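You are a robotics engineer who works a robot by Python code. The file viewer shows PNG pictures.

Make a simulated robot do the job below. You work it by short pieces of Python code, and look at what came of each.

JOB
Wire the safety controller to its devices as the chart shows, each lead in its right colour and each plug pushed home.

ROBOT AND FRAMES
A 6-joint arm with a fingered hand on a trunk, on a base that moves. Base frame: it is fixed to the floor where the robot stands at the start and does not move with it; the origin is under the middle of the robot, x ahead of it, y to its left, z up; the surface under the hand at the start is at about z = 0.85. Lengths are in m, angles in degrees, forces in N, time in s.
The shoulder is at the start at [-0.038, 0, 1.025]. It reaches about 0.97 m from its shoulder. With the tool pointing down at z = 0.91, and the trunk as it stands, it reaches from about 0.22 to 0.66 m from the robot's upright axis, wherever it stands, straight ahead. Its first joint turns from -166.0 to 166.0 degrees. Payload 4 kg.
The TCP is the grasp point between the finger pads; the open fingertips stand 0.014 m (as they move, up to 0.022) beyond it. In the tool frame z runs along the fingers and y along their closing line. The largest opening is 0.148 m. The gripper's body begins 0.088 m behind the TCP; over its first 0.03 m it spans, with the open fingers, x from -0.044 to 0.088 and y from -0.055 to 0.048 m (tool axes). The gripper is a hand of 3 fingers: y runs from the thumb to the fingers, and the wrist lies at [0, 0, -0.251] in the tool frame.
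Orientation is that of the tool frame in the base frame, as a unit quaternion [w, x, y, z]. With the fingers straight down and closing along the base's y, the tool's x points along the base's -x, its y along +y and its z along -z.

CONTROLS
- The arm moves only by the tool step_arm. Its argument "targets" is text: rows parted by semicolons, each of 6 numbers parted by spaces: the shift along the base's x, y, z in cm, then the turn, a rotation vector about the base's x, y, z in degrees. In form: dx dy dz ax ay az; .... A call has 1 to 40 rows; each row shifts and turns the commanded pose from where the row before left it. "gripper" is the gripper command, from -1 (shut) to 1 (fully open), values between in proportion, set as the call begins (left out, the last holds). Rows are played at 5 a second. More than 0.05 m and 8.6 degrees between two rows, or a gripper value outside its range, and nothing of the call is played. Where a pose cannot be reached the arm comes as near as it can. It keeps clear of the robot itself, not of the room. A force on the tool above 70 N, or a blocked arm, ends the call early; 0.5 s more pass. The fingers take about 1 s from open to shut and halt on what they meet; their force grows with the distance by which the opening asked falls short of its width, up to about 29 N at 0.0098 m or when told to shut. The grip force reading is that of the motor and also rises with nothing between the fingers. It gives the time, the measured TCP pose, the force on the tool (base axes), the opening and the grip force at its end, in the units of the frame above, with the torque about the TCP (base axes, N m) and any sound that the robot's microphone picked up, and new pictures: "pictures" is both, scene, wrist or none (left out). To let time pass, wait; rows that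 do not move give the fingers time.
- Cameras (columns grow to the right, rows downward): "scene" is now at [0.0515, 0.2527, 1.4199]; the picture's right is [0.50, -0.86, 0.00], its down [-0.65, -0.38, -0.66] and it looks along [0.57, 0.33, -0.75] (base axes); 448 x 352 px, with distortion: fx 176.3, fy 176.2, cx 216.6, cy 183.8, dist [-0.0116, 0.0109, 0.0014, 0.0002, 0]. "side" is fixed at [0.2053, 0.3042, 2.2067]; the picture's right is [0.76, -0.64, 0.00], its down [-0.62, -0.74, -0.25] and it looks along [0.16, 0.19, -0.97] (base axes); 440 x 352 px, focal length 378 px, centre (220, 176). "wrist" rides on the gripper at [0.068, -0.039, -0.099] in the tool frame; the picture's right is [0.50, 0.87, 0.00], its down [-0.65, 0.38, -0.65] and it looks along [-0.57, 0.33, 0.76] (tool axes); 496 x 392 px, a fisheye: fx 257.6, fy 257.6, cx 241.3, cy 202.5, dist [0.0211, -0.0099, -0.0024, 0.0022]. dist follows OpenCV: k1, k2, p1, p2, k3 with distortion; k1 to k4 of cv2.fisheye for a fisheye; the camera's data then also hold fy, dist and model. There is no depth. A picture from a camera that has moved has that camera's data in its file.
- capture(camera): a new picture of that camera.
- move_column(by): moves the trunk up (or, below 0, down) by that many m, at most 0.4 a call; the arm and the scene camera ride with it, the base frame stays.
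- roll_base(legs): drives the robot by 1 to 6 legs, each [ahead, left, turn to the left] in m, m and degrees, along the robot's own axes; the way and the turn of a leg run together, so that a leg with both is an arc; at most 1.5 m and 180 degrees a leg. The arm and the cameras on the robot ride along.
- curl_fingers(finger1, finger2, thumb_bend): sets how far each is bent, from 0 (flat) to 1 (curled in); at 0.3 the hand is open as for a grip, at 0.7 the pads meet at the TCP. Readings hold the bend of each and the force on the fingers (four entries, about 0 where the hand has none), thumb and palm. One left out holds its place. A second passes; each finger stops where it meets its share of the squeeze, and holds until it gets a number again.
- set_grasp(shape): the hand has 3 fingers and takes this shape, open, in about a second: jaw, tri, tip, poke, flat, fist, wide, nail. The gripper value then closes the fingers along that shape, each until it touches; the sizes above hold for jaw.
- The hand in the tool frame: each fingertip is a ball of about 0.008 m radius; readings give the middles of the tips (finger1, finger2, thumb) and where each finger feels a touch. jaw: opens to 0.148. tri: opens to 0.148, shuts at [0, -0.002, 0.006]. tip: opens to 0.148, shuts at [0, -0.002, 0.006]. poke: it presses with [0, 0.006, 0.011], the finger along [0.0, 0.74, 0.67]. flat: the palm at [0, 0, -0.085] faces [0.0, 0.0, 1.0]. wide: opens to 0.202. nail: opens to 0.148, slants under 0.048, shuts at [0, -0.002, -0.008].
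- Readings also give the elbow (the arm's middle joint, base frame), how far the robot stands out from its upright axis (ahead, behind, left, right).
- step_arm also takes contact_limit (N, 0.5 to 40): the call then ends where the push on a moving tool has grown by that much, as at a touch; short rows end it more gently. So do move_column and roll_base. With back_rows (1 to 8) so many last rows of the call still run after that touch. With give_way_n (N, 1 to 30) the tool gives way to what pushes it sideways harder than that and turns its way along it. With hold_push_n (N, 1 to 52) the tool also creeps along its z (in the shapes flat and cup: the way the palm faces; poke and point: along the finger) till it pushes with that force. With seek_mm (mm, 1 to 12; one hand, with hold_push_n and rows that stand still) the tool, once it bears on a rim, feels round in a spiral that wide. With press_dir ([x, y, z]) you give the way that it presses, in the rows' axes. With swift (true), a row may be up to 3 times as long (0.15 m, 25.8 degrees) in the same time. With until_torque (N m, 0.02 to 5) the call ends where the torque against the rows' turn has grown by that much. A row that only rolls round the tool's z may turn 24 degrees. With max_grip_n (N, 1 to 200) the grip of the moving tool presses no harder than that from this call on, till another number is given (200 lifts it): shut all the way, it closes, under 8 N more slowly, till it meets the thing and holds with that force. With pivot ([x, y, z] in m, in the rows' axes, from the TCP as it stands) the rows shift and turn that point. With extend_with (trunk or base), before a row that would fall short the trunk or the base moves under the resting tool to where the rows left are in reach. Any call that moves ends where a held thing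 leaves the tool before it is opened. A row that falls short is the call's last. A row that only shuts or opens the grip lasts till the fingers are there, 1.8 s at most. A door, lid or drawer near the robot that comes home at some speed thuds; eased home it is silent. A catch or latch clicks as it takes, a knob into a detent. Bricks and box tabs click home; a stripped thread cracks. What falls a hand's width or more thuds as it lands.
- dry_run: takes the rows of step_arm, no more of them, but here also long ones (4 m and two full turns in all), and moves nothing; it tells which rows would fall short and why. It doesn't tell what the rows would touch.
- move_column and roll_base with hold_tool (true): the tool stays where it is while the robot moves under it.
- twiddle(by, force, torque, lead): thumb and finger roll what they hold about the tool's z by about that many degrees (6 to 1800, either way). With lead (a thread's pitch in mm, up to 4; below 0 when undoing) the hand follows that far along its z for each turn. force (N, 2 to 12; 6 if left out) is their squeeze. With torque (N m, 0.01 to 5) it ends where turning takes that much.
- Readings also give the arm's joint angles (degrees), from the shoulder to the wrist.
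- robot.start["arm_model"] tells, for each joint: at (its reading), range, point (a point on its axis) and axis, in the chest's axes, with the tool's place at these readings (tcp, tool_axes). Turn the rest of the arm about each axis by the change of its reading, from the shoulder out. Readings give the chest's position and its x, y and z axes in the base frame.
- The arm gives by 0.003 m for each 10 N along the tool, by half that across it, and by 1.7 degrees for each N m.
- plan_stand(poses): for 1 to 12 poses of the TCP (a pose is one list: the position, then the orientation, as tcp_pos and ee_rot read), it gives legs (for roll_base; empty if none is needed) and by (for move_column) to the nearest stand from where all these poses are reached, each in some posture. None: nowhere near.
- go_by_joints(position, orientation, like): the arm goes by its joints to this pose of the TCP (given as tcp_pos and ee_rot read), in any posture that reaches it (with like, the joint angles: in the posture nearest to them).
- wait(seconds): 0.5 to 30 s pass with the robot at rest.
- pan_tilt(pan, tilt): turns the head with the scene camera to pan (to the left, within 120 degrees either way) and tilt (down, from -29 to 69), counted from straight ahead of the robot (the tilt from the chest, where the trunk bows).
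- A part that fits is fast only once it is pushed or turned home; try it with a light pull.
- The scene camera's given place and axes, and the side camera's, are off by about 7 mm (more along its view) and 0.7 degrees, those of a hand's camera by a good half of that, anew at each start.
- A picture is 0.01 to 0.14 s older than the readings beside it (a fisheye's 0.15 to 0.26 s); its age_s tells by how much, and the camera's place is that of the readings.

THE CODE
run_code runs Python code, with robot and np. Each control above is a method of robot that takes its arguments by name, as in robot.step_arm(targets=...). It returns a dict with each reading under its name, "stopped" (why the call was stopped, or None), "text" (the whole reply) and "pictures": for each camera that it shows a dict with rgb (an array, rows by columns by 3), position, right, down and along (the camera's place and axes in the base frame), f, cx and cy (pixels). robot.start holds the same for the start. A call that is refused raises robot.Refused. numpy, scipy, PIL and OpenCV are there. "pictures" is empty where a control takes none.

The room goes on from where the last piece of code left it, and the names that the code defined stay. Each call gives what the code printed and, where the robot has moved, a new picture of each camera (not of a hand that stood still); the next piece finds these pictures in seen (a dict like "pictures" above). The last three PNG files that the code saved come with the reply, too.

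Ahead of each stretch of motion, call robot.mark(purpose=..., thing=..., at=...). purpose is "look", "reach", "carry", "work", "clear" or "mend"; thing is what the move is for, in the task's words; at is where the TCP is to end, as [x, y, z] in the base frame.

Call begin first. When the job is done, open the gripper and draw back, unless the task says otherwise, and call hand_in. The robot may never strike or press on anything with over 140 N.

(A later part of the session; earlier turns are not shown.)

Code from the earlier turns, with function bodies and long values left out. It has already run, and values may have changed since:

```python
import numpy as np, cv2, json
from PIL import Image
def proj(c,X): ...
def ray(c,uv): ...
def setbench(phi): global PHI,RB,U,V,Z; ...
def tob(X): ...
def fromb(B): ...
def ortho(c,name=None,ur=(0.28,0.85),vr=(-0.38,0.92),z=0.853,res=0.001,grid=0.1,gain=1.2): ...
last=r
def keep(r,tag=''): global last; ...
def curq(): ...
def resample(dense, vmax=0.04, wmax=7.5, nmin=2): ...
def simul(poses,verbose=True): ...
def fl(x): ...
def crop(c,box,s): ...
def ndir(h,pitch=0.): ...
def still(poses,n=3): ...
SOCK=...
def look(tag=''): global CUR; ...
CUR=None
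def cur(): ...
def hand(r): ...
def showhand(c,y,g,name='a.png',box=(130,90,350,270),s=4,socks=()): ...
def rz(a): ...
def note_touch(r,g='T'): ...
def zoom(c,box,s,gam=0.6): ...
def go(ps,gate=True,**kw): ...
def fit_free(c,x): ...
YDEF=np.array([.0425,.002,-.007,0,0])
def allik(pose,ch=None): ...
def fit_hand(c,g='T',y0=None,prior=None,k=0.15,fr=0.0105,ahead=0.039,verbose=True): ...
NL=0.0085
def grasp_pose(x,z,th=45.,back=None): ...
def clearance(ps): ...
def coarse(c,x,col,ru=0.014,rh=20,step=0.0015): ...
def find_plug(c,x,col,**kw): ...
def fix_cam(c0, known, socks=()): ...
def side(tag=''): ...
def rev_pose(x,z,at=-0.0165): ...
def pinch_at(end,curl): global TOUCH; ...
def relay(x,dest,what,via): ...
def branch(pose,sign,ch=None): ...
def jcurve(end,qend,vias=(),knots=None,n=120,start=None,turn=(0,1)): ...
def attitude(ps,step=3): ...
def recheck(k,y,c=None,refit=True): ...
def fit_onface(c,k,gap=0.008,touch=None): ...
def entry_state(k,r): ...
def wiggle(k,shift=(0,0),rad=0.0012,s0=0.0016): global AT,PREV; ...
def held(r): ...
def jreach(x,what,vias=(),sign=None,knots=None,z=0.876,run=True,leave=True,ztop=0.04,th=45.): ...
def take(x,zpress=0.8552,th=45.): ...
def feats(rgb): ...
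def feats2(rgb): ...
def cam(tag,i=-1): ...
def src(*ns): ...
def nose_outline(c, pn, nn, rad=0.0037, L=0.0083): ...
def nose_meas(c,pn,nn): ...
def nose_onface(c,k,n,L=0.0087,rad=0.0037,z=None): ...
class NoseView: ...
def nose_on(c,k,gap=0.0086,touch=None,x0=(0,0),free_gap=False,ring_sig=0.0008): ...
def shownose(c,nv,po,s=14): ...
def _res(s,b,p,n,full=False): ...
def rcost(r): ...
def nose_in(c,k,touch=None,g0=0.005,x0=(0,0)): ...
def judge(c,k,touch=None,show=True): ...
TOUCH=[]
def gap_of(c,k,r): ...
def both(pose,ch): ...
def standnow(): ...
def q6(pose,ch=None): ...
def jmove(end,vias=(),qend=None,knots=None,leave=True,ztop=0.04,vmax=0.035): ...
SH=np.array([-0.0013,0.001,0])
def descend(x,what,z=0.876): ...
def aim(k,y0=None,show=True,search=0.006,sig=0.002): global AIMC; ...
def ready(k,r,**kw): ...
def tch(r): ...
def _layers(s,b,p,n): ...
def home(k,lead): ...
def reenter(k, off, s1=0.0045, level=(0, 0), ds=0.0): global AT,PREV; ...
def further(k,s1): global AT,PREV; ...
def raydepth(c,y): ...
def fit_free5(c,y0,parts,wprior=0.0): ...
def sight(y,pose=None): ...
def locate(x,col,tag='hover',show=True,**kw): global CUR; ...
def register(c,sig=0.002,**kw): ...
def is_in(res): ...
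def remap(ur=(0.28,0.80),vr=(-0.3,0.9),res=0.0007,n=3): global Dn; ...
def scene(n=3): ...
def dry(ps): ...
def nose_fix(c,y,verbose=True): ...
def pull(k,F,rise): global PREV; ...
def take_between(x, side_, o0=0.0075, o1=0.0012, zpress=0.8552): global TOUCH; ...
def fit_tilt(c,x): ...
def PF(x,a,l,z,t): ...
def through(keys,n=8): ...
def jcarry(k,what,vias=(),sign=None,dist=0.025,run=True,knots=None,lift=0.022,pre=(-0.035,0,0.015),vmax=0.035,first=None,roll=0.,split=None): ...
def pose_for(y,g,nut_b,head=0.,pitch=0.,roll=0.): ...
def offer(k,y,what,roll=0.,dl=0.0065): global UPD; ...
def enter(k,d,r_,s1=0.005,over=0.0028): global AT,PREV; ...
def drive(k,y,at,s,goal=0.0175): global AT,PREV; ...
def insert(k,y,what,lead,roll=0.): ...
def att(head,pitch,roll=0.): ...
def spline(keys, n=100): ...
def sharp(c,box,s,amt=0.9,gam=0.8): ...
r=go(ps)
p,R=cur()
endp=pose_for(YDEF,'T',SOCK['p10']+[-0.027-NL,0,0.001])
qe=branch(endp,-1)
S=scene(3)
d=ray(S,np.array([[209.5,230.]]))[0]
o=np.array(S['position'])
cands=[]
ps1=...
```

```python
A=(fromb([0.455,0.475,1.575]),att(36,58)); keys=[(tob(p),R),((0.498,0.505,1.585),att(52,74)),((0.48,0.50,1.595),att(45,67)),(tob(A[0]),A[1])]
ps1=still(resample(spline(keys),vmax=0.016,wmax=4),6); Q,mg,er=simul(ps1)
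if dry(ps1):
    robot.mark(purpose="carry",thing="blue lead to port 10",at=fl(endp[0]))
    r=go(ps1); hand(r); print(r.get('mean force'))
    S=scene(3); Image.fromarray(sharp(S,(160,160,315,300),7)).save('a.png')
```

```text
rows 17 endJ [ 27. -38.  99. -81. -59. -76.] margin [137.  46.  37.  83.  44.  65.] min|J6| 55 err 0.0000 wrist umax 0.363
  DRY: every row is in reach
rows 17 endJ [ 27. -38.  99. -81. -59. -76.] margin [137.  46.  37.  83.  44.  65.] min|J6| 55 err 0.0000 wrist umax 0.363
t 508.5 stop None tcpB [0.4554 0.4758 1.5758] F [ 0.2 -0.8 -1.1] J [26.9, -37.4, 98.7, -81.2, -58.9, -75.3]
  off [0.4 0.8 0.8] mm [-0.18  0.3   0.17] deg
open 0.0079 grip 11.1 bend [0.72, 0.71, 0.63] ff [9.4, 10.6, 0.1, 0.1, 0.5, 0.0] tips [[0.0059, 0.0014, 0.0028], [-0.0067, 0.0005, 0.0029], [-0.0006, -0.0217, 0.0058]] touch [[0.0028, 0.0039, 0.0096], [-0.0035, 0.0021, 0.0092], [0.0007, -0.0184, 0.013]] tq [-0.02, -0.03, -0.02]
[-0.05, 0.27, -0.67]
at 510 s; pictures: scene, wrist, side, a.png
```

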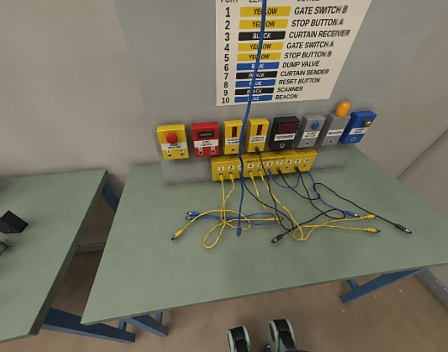

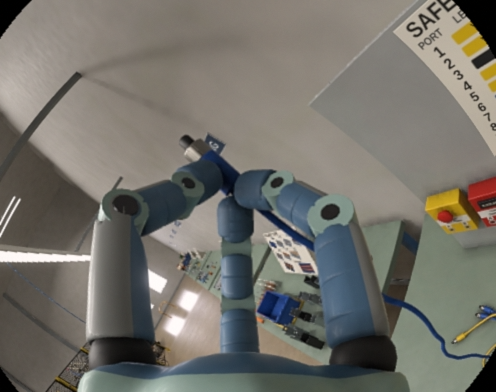

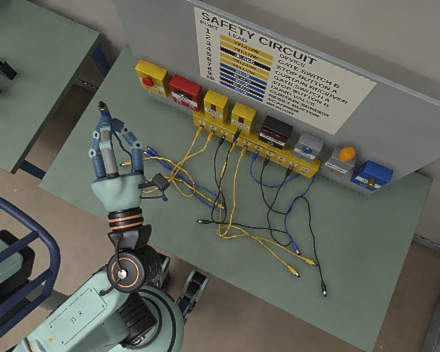

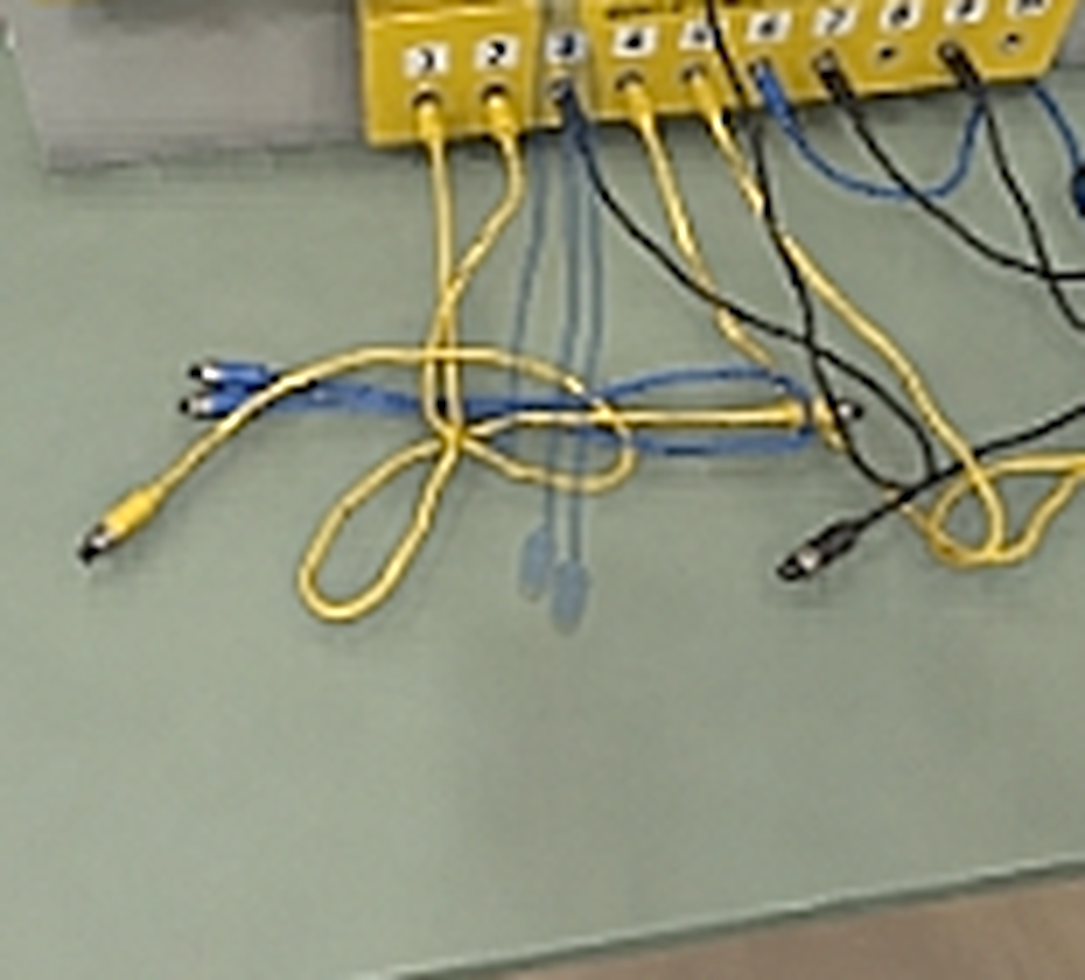

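```python
qe=branch(endp,-1); e=tob(endp[0]); best=None
for vias,kn in (([(0.465,0.47,1.50),(0.47,0.37,1.40),(0.48,0.23,1.26),(0.52,0.11,1.11),(0.59,0.075,0.99)],[(0.12,-78,-55,-85),(0.4,-70,-25,-105),(0.7,-80,-22,-110)]),
                ([(0.47,0.47,1.50),(0.50,0.37,1.40),(0.52,0.23,1.26),(0.54,0.11,1.11),(0.60,0.075,0.99)],[(0.12,-75,-52,-88),(0.4,-70,-20,-105),(0.7,-80,-20,-110)]),
                ([(0.48,0.47,1.50),(0.53,0.37,1.40),(0.55,0.23,1.26),(0.56,0.11,1.11),(0.61,0.075,0.99)],[(0.12,-75,-50,-88),(0.4,-80,-20,-100),(0.7,-85,-20,-105)])):
    ps=still(resample(jcurve(endp,qe,vias+[e+[-0.035,0,0.015]],knots=kn),vmax=0.033,wmax=6.5),4); clearance(ps); attitude(ps); Q,mg,er=simul(ps); print(Q[::4,:3].round().tolist())
    if dry(ps) and mg.min()>3: best=ps; break
```

```text
clearance palm, wrist, camera, thumb [0.099 0.199 0.093 0.051] lowest tcp 0.922
  head/pitch/roll [(34, 57, 0), (24, 54, 4), (7, 51, 3), (-6, 45, 2), (-14, 37, 0), (-17, 26, -2), (-18, 16, -4), (-15, 6, -3), (-7, 0, -1), (0, 0, 0), (0, 0, 0)]
rows 32 endJ [  37.   25.  102.  -97.  -30. -105.] margin [121.  36.   8.  67.  57.  62.] min|J6| 22 err 0.0000 wrist umax 0.497
[[26.0, -38.0, 101.0], [27.0, -44.0, 122.0], [30.0, -48.0, 134.0], [36.0, -43.0, 138.0], [42.0, -28.0, 136.0], [43.0, -8.0, 128.0], [40.0, 13.0, 115.0], [37.0, 25.0, 102.0]]
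  DRY: would fall short: row 18, 19, 20, 21, 22, 23, 24, 25, 26, 27, 28 (row 18: the arm would meet the robot's body; short by 0.023 m and 3.0 degrees; another posture
  clearance palm, wrist, camera, thumb [0.099 0.199 0.093 0.051] lowest tcp 0.922
  head/pitch/roll [(34, 57, 1), (23, 55, 5), (6, 51, 5), (-6, 43, 4), (-12, 35, 1), (-15, 26, -2), (-16, 16, -5), (-14, 7, -4), (-7, 1, -1), (0, 0, 0), (0, 0, 0)]
rows 32 endJ [  37.   25.  102.  -97.  -30. -105.] margin [123.  41.  14.  67.  57.  62.] min|J6| 20 err 0.0000 wrist umax 0.497
[[25.0, -38.0, 102.0], [22.0, -42.0, 121.0], [22.0, -43.0, 129.0], [30.0, -37.0, 133.0], [38.0, -25.0, 132.0], [41.0, -8.0, 127.0], [39.0, 13.0, 114.0], [37.0, 25.0, 102.0]]
  DRY: would fall short: row 18, 19, 20, 21, 22, 23, 24, 25, 26, 27, 28 (row 18: the arm would meet the robot's body; short by 0.027 m and 3.0 degrees; another posture
  clearance palm, wrist, camera, thumb [0.099 0.199 0.093 0.051] lowest tcp 0.922
  head/pitch/roll [(34, 57, 1), (22, 55, 6), (9, 48, 4), (0, 40, 0), (-5, 32, -2), (-10, 24, -4), (-14, 16, -5), (-14, 7, -3), (-8, 1, -1), (0, 0, 0), (0, 0, 0)]
rows 32 endJ [  37.   25.  102.  -97.  -30. -105.] margin [124.  45.  19.  67.  57.  67.] min|J6| 20 err 0.0000 wrist umax 0.497
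[[25.0, -38.0, 102.0], [18.0, -39.0, 117.0], [20.0, -38.0, 123.0], [27.0, -32.0, 127.0], [35.0, -22.0, 127.0], [40.0, -7.0, 124.0], [39.0, 13.0, 113.0], [37.0, 25.0, 102.0]]
  DRY: every row is in reach
at 514 s; pictures: scene, wrist, side
```

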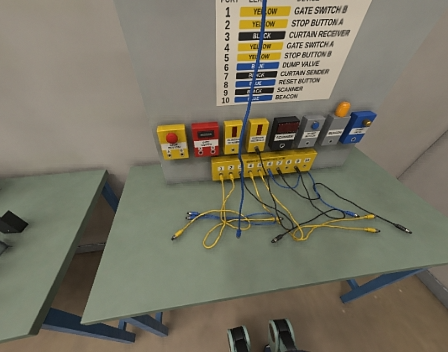

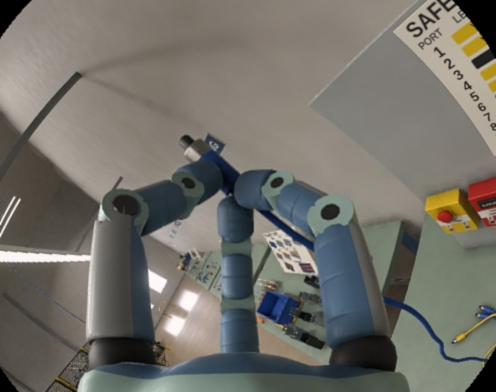

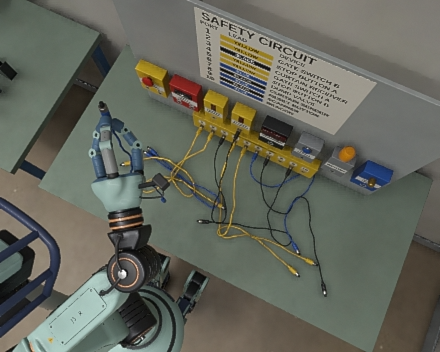

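```python
robot.mark(purpose="carry",thing="blue lead to port 10",at=fl(endp[0]))
r=go(best); hand(r); TOUCH.clear(); note_touch(r)
PANEL_U=None
y,r=ready('p10',r,search=0.01,sig=0.005)
remap(); Image.fromarray(np.hstack([zoom(AIMC,(0,0,496,392),2,0.8)])).save('b.png'); showhand(AIMC,y,'T','c.png',box=(150,95,310,235),s=5,socks=[SOCK['p10']])
```

```text
rows 32 endJ [  37.   25.  102.  -97.  -30. -105.] margin [124.  45.  19.  67.  57.  67.] min|J6| 20 err 0.0000 wrist umax 0.497
t 521.8 stop None tcpB [0.6755 0.0749 0.9226] F [-0.1 -0.7 -0.4] J [36.8, 24.4, 101.9, -97.2, -30.0, -104.6]
  off [ 1.4 -1.3  0.3] mm [-0.04  0.08 -0.14] deg
open 0.0077 grip 10.4 bend [0.72, 0.71, 0.63] ff [9.3, 11.2, 0.0, 0.0, 0.3, 0.0] tips [[0.0059, 0.0014, 0.0028], [-0.0067, 0.0005, 0.0029], [-0.0006, -0.0217, 0.0058]] touch [[0.002, 0.0022, 0.0096], [-0.0037, 0.0024, 0.0098], None] tq [-0.03, -0.03, 0.02]
  panel shift [-2.8  1.7 -0.1] {'p10': 0.1, 'scan': 0.3}
  in hand: nut [44.6  0.1  0.5] yaw,pitch [-2.3 13. ] ahead of touch 39.3 axis off touch [ 0.8 -0.1] tip [52.8 -0.3  2.4] e 0.023
  nose off px [-0.18 -0.78  0.04] -> mm side, along [-0.26  0.44] n 27 res 0.12
  y [45.  -0.1  0.5] [-2.7 12.7] tip-socket [-24.1  -1.5  10.4] dir [ 0.975 -0.049  0.218] nut-tips [43.6 -0.5  3.1]
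at 522 s; pictures: scene, wrist, side, a.png, b.png, c.png
```

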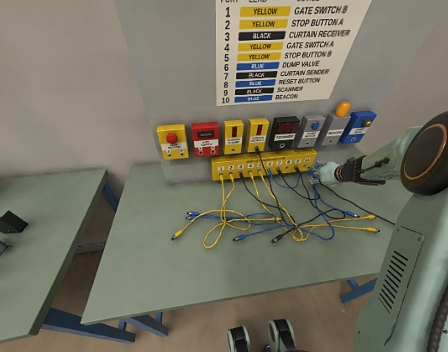

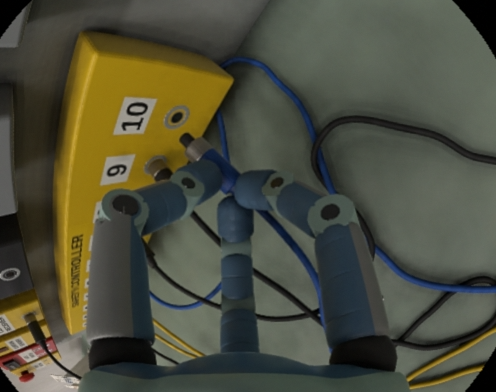

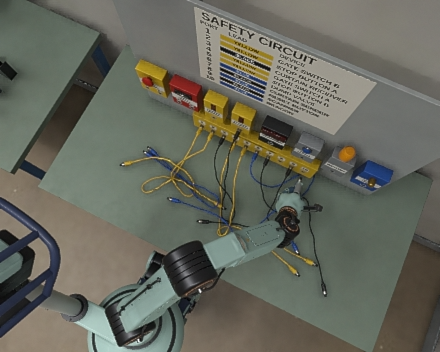

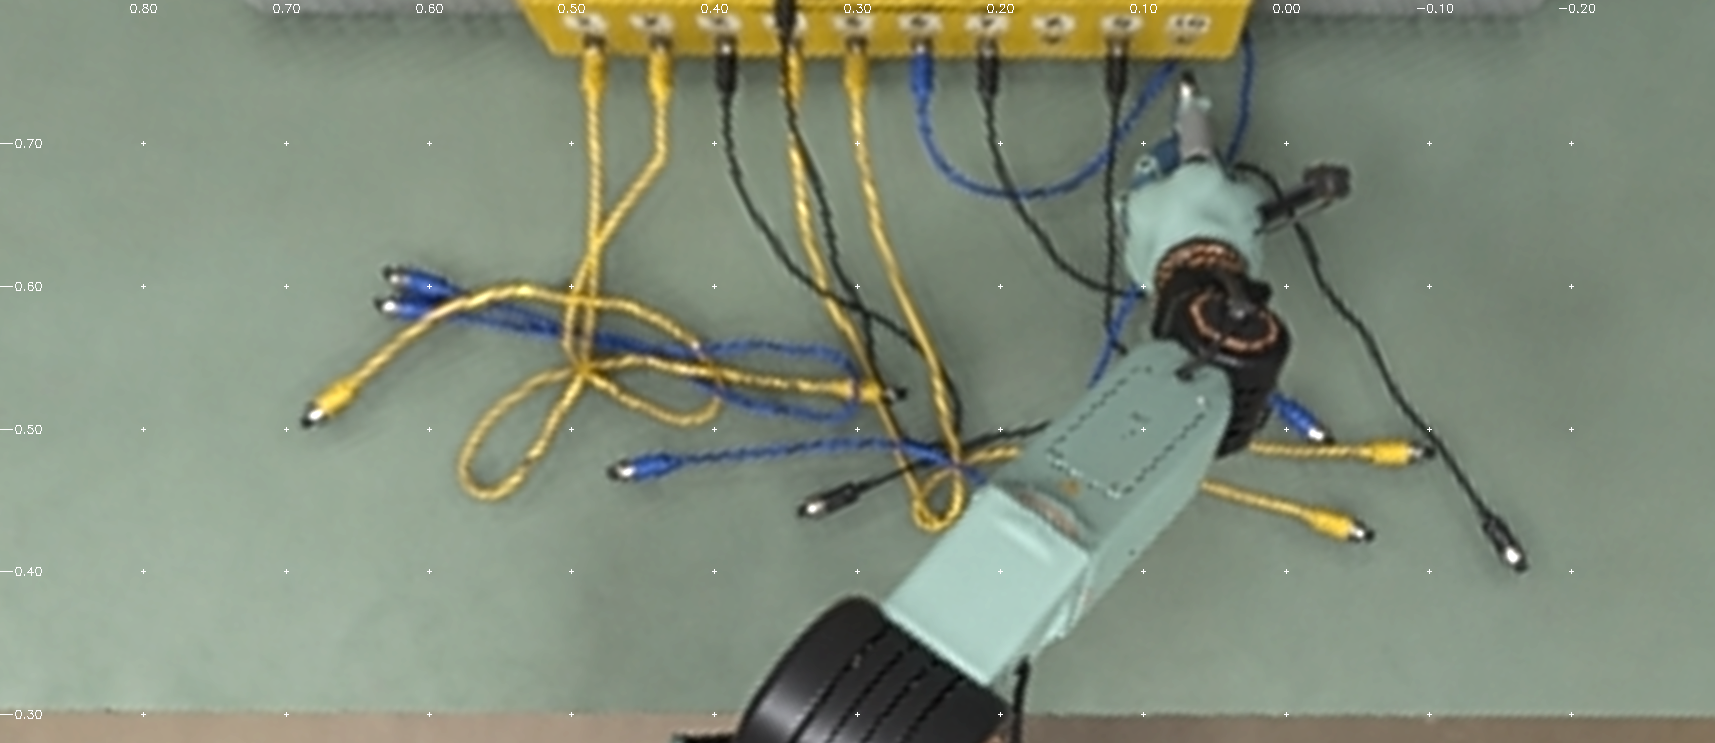

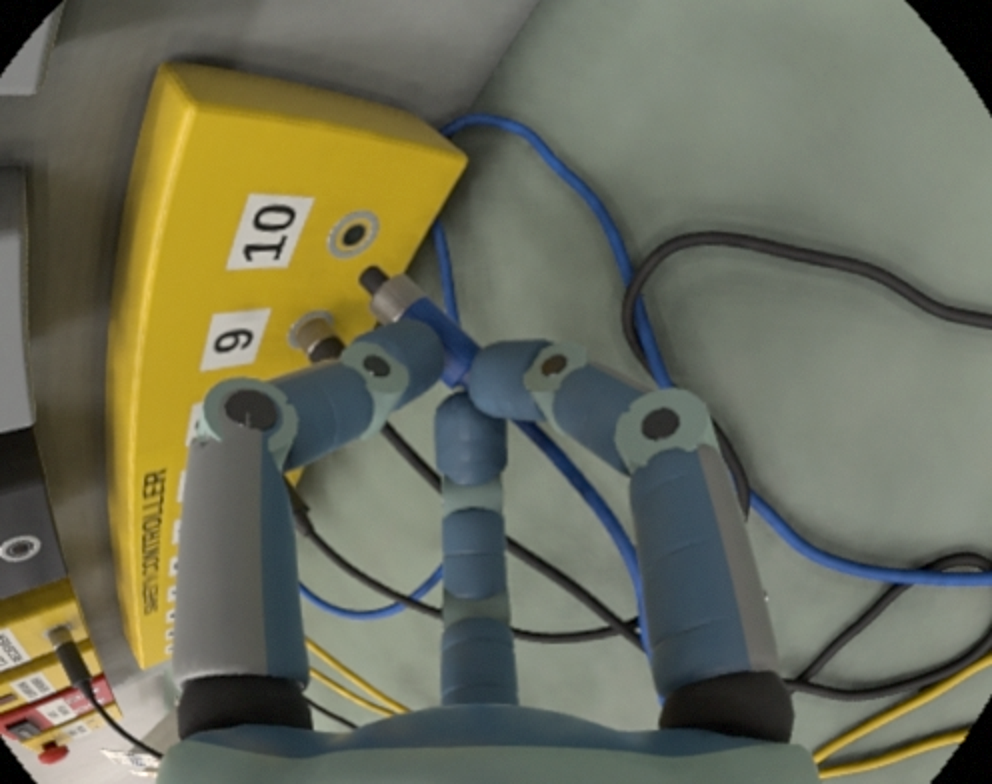

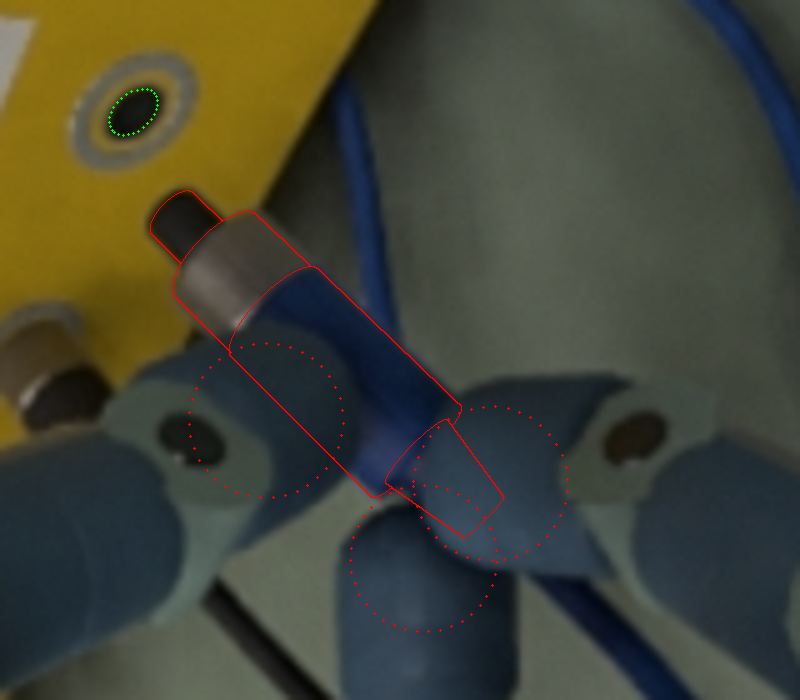

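```python
PANEL_U=-0.0022; register(AIMC,sig=0.004)
ok,res=insert('p10',y,'blue plug into port 10','bB')
```

```text
panel shift [-2.6  1.9 -0.3] {'p10': 0.1, 'scan': 0.4}
rows 11 endJ [  34.   28.   86. -137.  -37.  -66.] margin [127.  90.  46.  27.  78.  71.] min|J6| 30 err 0.0000 wrist umax 0.562
t 524.1 stop None tcpB [0.6963 0.0712 0.9293] F [-0.5 -0.1  0.2] J [34.2, 28.6, 85.7, -137.0, -37.0, -65.4]
  off [ 0.7 -1.8  1.1] mm [ 0.06 -0.02 -0.3 ] deg
  F [ 0.1  0.2 -0.6]
  panel shift [-2.   0.9  0.2] {'p10': 0.0}
  tip-socket [-3.4 -3.2  4.6] off the sight line: by the earlier fit [ 0.47 -1.06] seen now [-0.31 -0.1 ] ring [ 0.9 -1.6] cost 0.193
t 526.5 stop None tcpB [0.7036 0.0756 0.9249] F [-5.9 -0.2 -0.5] J [33.4, 29.5, 84.6, -137.8, -36.8, -64.0]
  off [-0.6 -0.3  0.6] mm [ 0.21  0.05 -0.01] deg
  force [-5.9  0.4 -1.1] [10.3, 12.6]
  on rim: ring [ 2.2 -2.1] nose off [-1.38  1.62] cost 0.370 | in hole: gap 6.2 cost 0.211
t 528.0 stop None tcpB [0.7131 0.0753 0.9275] F [-13.6  -0.4  -0.5] J [32.9, 30.6, 81.9, -139.8, -37.8, -61.3]
  off [-3.6 -0.6  0.1] mm [ 0.12  0.25 -0.14] deg
  push 13.6 N snap [12.4, 14.6, 0.1, 0.0, 0.1, 0.1]
t 529.5 stop None tcpB [0.7064 0.0767 0.9229] F [ 3.6  0.9 -0.1] J [33.3, 29.8, 84.3, -137.5, -36.6, -64.2]
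  off [ 1.6  0.8 -0.4] mm [ 0.05 -0.1  -0.12] deg
  pull 2.7 N None
  HOME
at 530 s; pictures: scene, wrist, side, c.png, a.png
```

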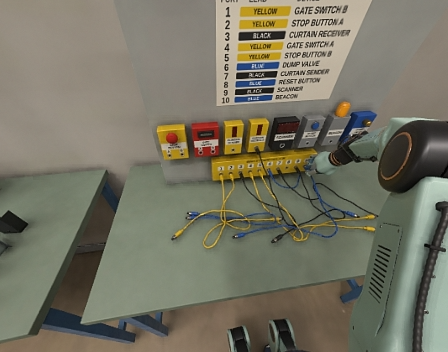

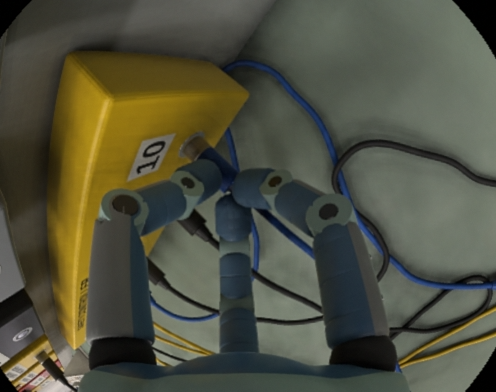

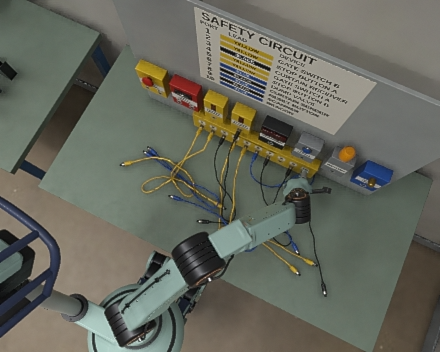

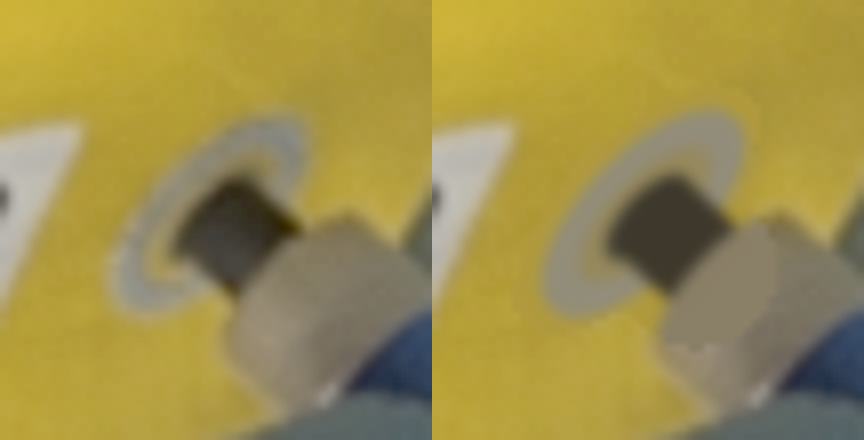

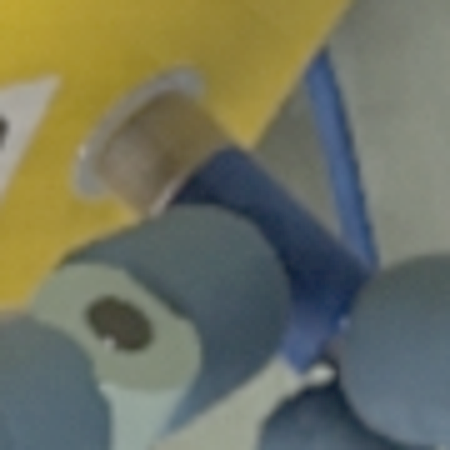

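```python
Dn=side(); x0,e=find_plug(Dn,(0.475,0.45,100),'b'); x0=x0+SH; print(x0,e,both(grasp_pose(x0,0.857),None))
vias=[(0.54,0.13,1.01),(0.44,0.30,1.0)]
ps=jreach(x0,'blue lead from port 10',vias=vias,sign=-1,run=False)
if dry(ps):
    r=jreach(x0,'blue lead from port 10',vias=vias,sign=-1); x=locate(x0,'b',ru=0.009,rh=12)
    Image.fromarray(zoom(cam('hover'),(0,0,496,392),2,0.8)).save('b.png')
```

```text
[ 0.4822  0.4451 97.8551] 0.017727436574960426 [16, 21, 117, 49, 65, 30] | [-131, -65, -150] 
  clearance palm, wrist, camera, thumb [0.048 0.124 0.036 0.018] lowest tcp 0.887
  head/pitch/roll [(2, -12, 0), (9, -14, -2), (26, -16, -4), (51, -14, -3), (80, -8, -1), (97, 0, 0), (97, 0, 0)]
rows 25 endJ [  16.   19.  117. -132.  -66. -148.] margin [121.  73.  17.  26.  47.  24.] min|J6| 36 err 0.0000 wrist umax 0.571
  DRY: every row is in reach
  clearance palm, wrist, camera, thumb [0.048 0.124 0.036 0.018] lowest tcp 0.887
  head/pitch/roll [(2, -12, 0), (9, -14, -2), (26, -16, -4), (51, -14, -3), (80, -8, -1), (97, 0, 0), (97, 0, 0)]
rows 25 endJ [  16.   19.  117. -132.  -66. -148.] margin [121.  73.  17.  26.  47.  24.] min|J6| 36 err 0.0000 wrist umax 0.571
t 537.3 stop None tcpB [0.4852 0.427  0.8906] F [ 0.2  0.1 -0.3] J [16.0, 19.1, 116.4, -132.2, -66.7, -147.4]
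  off [ 0.6 -0.7  3.6] mm [-0.16 -0.05  0.21] deg
  plug [ 0.483   0.4442 98.7596] e 0.022 dz -1.0 tips rel [[-42.7, -16.3, 21.6], [-41.6, 20.8, 20.9]]
at 537 s; pictures: scene, wrist, side, a.png, b.png
```

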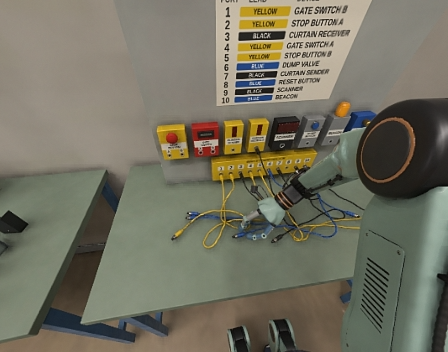

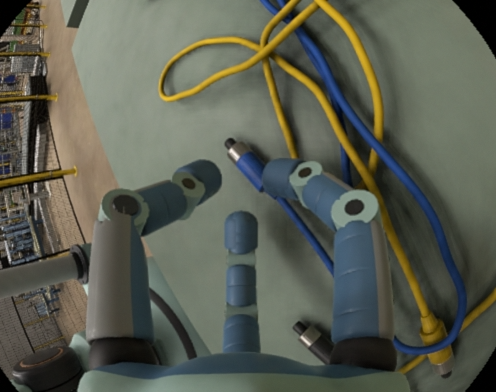

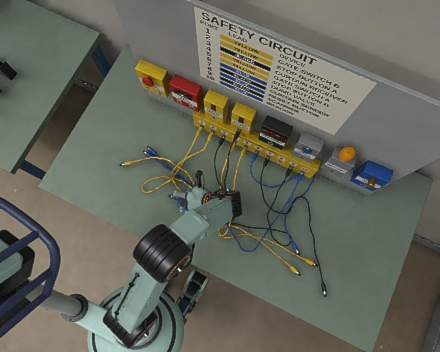

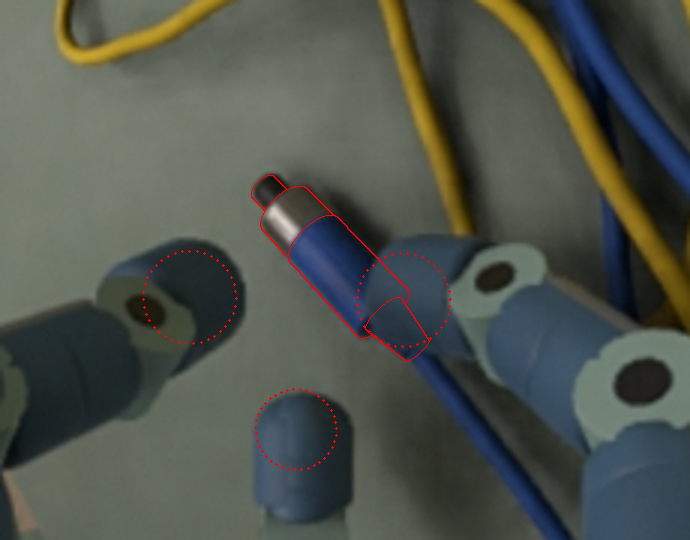

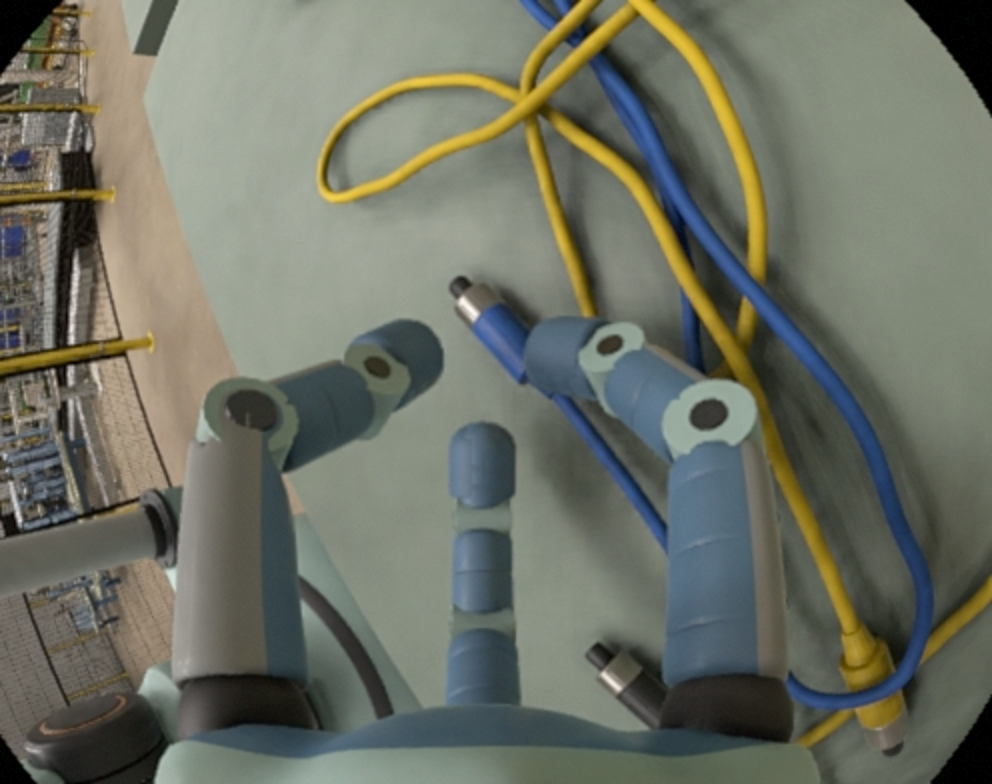

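```python
c=cam('hover'); im=ortho(c,None,ur=(0.45,0.60),vr=(0.26,0.60),z=0.8535,res=0.00025,gain=1.5,grid=0.01)
for l_ in(-0.0187,0.0187):
    b=tob(fromb([x[0],x[1],0])+ndir(x[2])*(0.021-0.0415)+np.cross(Z,ndir(x[2]))*l_); cv2.circle(im,(int((0.60-b[1])/0.00025),int((0.60-b[0])/0.00025)),32,(255,0,0),1)
Image.fromarray(im).save('a.png')
```

```text
at 537 s; pictures: a.png
```

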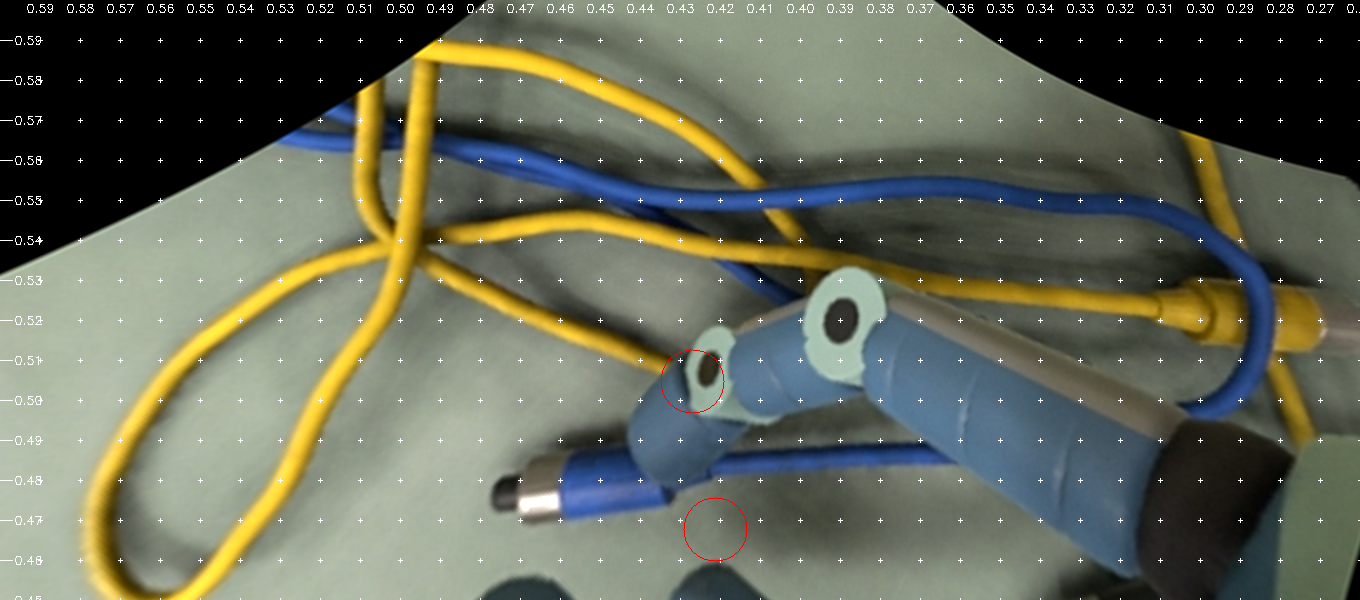

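```python
def shifted(x,a=0.,l=0.):
    b=tob(fromb([x[0],x[1],0])+ndir(x[2])*a+np.cross(Z,ndir(x[2]))*l); return np.array([b[0],b[1],x[2]])
def take_narrow(x,l=0.,bend=0.665,zpress=0.8552):
    global CUR
    cu=cur(); r=keep(robot.curl_fingers(finger1=bend,finger2=bend)); CUR=(cu[0],cu[1],last['time']); print('  tips',np.round(r['fingertips'][:2],4).tolist())
    return take(shifted(x,-0.001,l),zpress)
r=take_narrow(x,0.002)
c=look('took'); Image.fromarray(zoom(c,(150,90,400,300),4,0.7)).save('a.png')
vias=[(0.44,0.36,0.97),(0.43,0.22,1.06),(0.48,0.08,1.12),(0.58,0.015,1.10)]
ps=jcarry('beacon','',vias=vias,sign=-1,run=False); dry(ps)
```

```text
tips [[0.0134, 0.0083, 0.0069], [-0.0139, 0.0076, 0.0057]]
t 539.9 stop None tcpB [0.4853 0.4256 0.8673] F [-0.6 -0.3  5.9] J [16.0, 22.0, 116.4, -131.7, -64.9, -150.3]
  off [1.5 0.  1.1] mm [-0.08 -0.16  0.16] deg
  pressed [0.0, 3.3] stop None
open 0.0059 grip 9.6 bend [0.73, 0.7, 0.62] ff [9.7, 10.1, 0.0, 0.0, 0.0, 0.1] tips [[0.0059, -0.0014, 0.0032], [-0.0094, 0.002, 0.0033], [0.0, -0.0214, 0.006]] touch [[0.0011, -0.0012, 0.0053], [-0.0052, 0.0006, 0.0056], None] tq [0.0, -0.02, 0.01]
  clearance palm, wrist, camera, thumb [0.096 0.183 0.09  0.049] lowest tcp 0.881
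  head/pitch/roll [(98, 0, 0), (82, -5, 0), (63, -9, -5), (44, -11, -11), (25, -10, -15), (12, -6, -15), (6, -3, -10), (1, -1, -3), (0, 0, 0), (0, 0, 0)]
rows 28 endJ [  45.   23.   83. -123.  -44.  -77.] margin [106.  65.  14.  32.  49.  23.] min|J6| 44 err 0.0000 wrist umax 0.512
  DRY: would fall short: row 10, 11, 12, 13, 14 (row 10: the arm would meet the robot's body; short by 0.028 m and 6.0 degrees; another posture of the arm reaches the
at 542 s; pictures: scene, wrist, side, a.png
```

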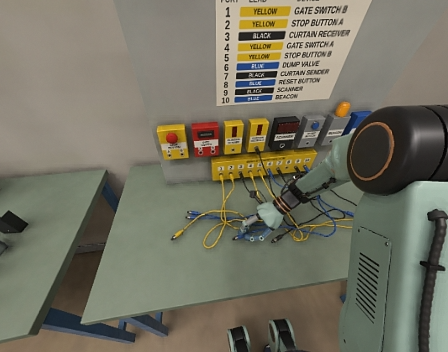

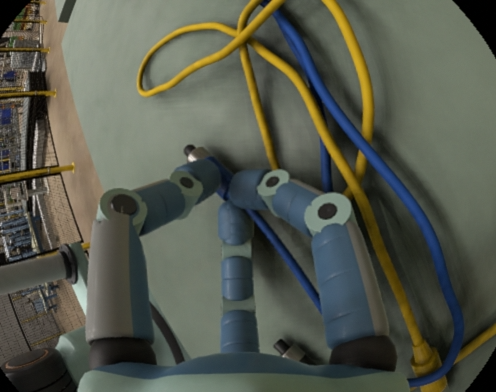

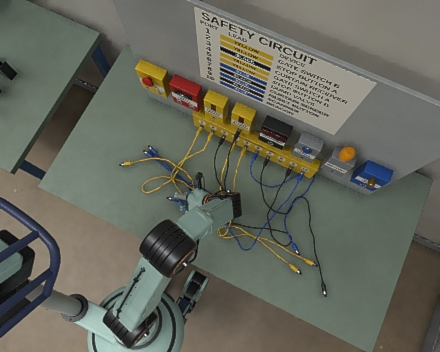

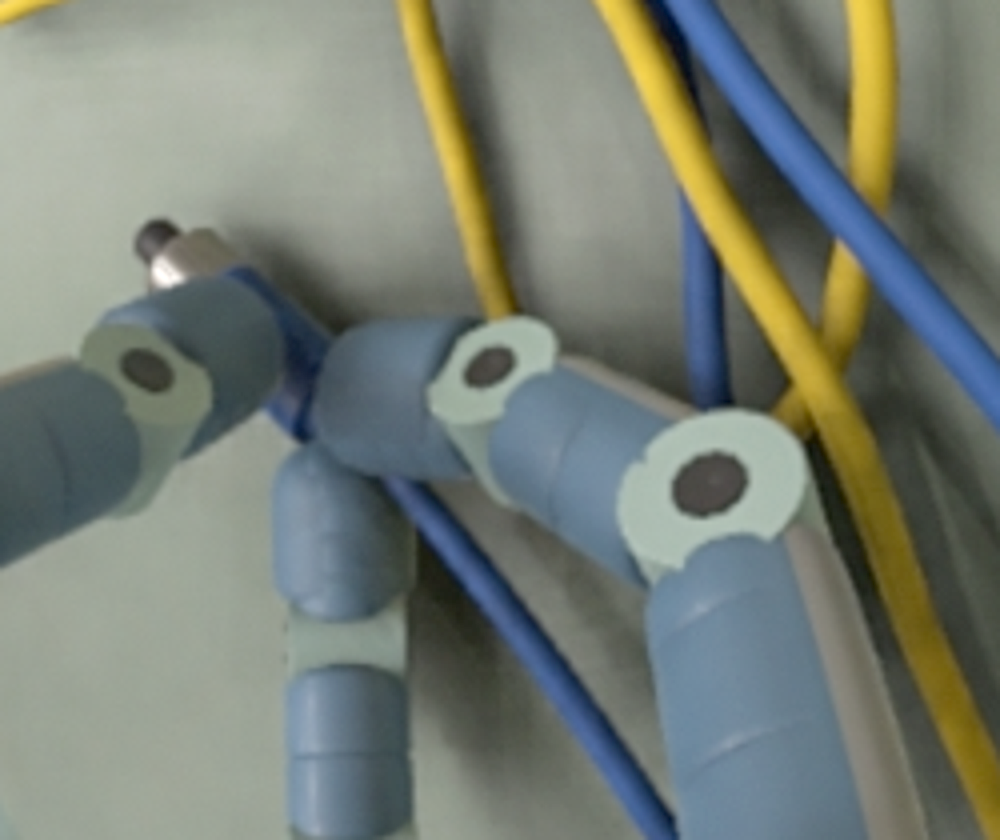

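```python
def try_carry(k,what,options,**kw):
    for vias,kn in options:
        ps=jcarry(k,what,vias=vias,knots=kn,run=False,**kw); Q,mg,e=simul(ps,False)
        if dry(ps) and mg.min()>3: return jcarry(k,what,vias=vias,knots=kn,**kw)
    raise RuntimeError('no path')
r=try_carry('beacon','blue lead to the beacon',[([(0.47,0.36,0.97),(0.48,0.21,1.04),(0.52,0.07,1.09),(0.59,0.01,1.085)],None),([(0.48,0.36,0.97),(0.51,0.21,1.04),(0.55,0.07,1.09),(0.60,0.01,1.085)],None)],sign=-1)
y,r=ready('beacon',r); Image.fromarray(zoom(AIMC,(0,0,496,392),2,0.8)).save('b.png')
```

```text
clearance palm, wrist, camera, thumb [0.096 0.183 0.09  0.049] lowest tcp 0.881
  head/pitch/roll [(98, 0, 0), (82, -5, -2), (63, -9, -5), (44, -10, -8), (26, -9, -10), (11, -5, -10), (3, -1, -6), (0, 0, 0), (0, 0, 0)]
rows 26 endJ [  45.   23.   83. -123.  -44.  -77.] margin [110.  76.  21.  32.  49.  23.] min|J6| 44 err 0.0000 wrist umax 0.512
  DRY: every row is in reach
  clearance palm, wrist, camera, thumb [0.096 0.183 0.09  0.049] lowest tcp 0.881
  head/pitch/roll [(98, 0, 0), (82, -5, -2), (63, -9, -5), (44, -10, -8), (26, -9, -10), (11, -5, -10), (3, -1, -6), (0, 0, 0), (0, 0, 0)]
rows 26 endJ [  45.   23.   83. -123.  -44.  -77.] margin [110.  76.  21.  32.  49.  23.] min|J6| 44 err 0.0000 wrist umax 0.512
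t 546.9 stop None tcpB [0.6754 0.0027 1.046 ] F [-0.6  0.1 -0.2] J [44.7, 22.8, 83.0, -123.3, -44.2, -77.2]
  off [-0.6 -0.5 -0.1] mm [-0.31  0.14  0.09] deg
open 0.0059 grip 9.4 bend [0.73, 0.7, 0.62] ff [9.5, 9.5, 0.0, 0.1, 0.1, 0.1] tips [[0.0059, -0.0014, 0.0032], [-0.0094, 0.002, 0.0033], [0.0, -0.0214, 0.006]] touch [[0.0007, 0.0004, 0.0062], [-0.0052, 0.0005, 0.0046], None] tq [0.01, 0.0, 0.03]
  panel shift [-2.3  2.3 -2. ] {'p8': 0.4, 'beacon': 0.1}
  in hand: nut [43.6  7.6 -1.9] yaw,pitch [7.4 4.2] ahead of touch 40.1 axis off touch [ 0.1 -0.7] tip [52.   8.7 -1.3] e 0.027
  nose off px [-0.13  0.11 -0.29] -> mm side, along [0.11 0.02] n 21 res 0.18
  y [43.6  7.6 -1.9] [7.6 4.3] tip-socket [-25.2   4.4   8.4] dir [0.988 0.135 0.073] nut-tips [41.5  5.9  0.6]
at 547 s; pictures: scene, wrist, side, a.png, b.png
```

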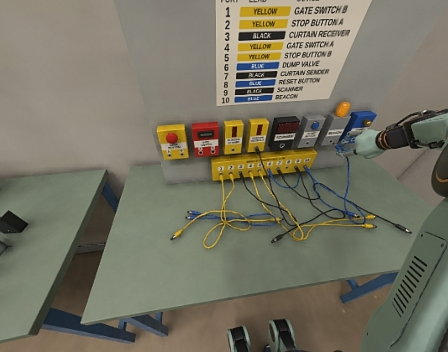

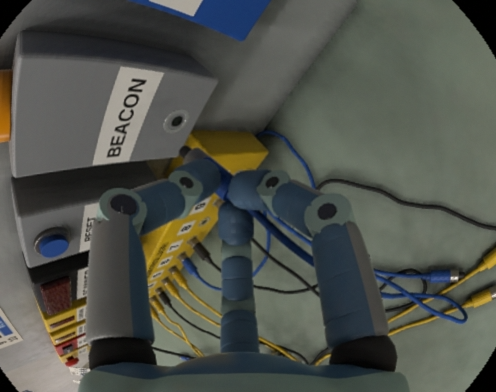

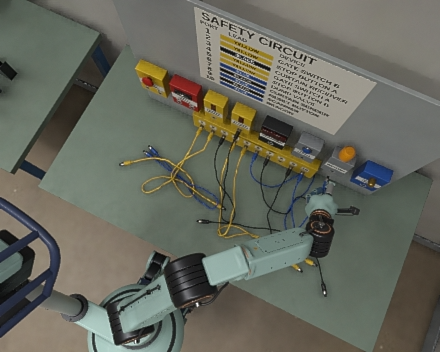

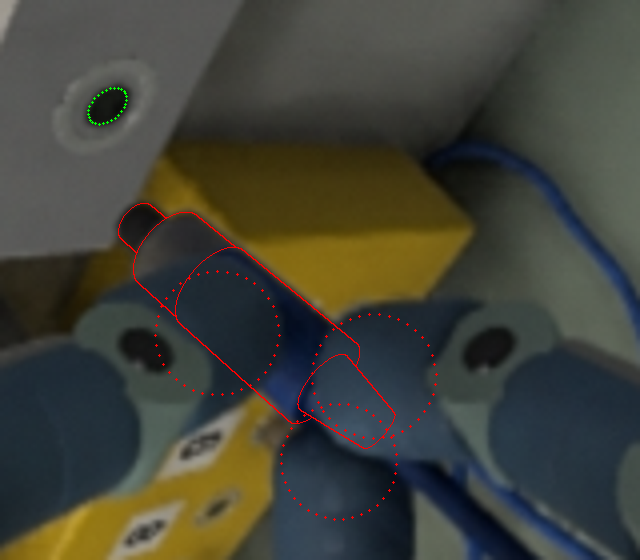

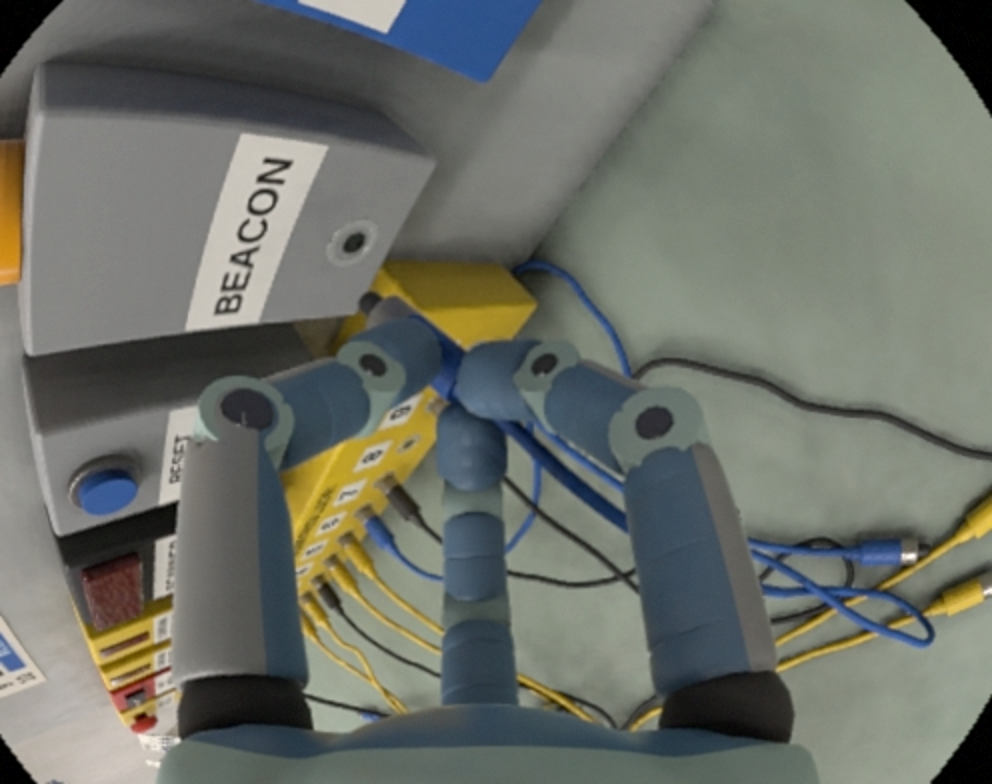

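```python
d,d2,r_=offer('beacon',y,'blue plug into the beacon')
c=cam('offer beacon'); uv=np.round(proj(c,fromb(SOCK['beacon']))[0]).astype(int); a,b=uv-[18,18]
def stretch(c,box,s):
    im=crop(c,box,s).astype(float); lo,hi=np.percentile(im,1),np.percentile(im,99.5); return np.clip((im-lo)/(hi-lo)*255,0,255).astype(np.uint8)
Image.fromarray(stretch(c,(a,b,a+42,b+42),18)).save('a.png')
```

```text
rows 9 endJ [  41.   24.   79. -137.  -40.  -57.] margin [120.  94.  64.  27.  71.  96.] min|J6| 40 err 0.0000 wrist umax 0.533
t 550.2 stop None tcpB [0.6958 0.0045 1.0458] F [ 0.4 -0.2 -0.6] J [40.4, 23.5, 78.8, -136.9, -39.9, -56.9]
  off [0.3 2.4 0.4] mm [ 0.23 -0.14 -0.13] deg
  F [-0.2 -0.1 -0.2]
  panel shift [-2.1  2.8 -1. ] {'beacon': 0.0}
  tip-socket [-3.4 -0.2  4.6] off the sight line: by the earlier fit [2.15 0.84] seen now [2.36 0.99] ring [ 0.  -0.2] cost 0.146
at 550 s; pictures: scene, wrist, side, c.png, a.png
```

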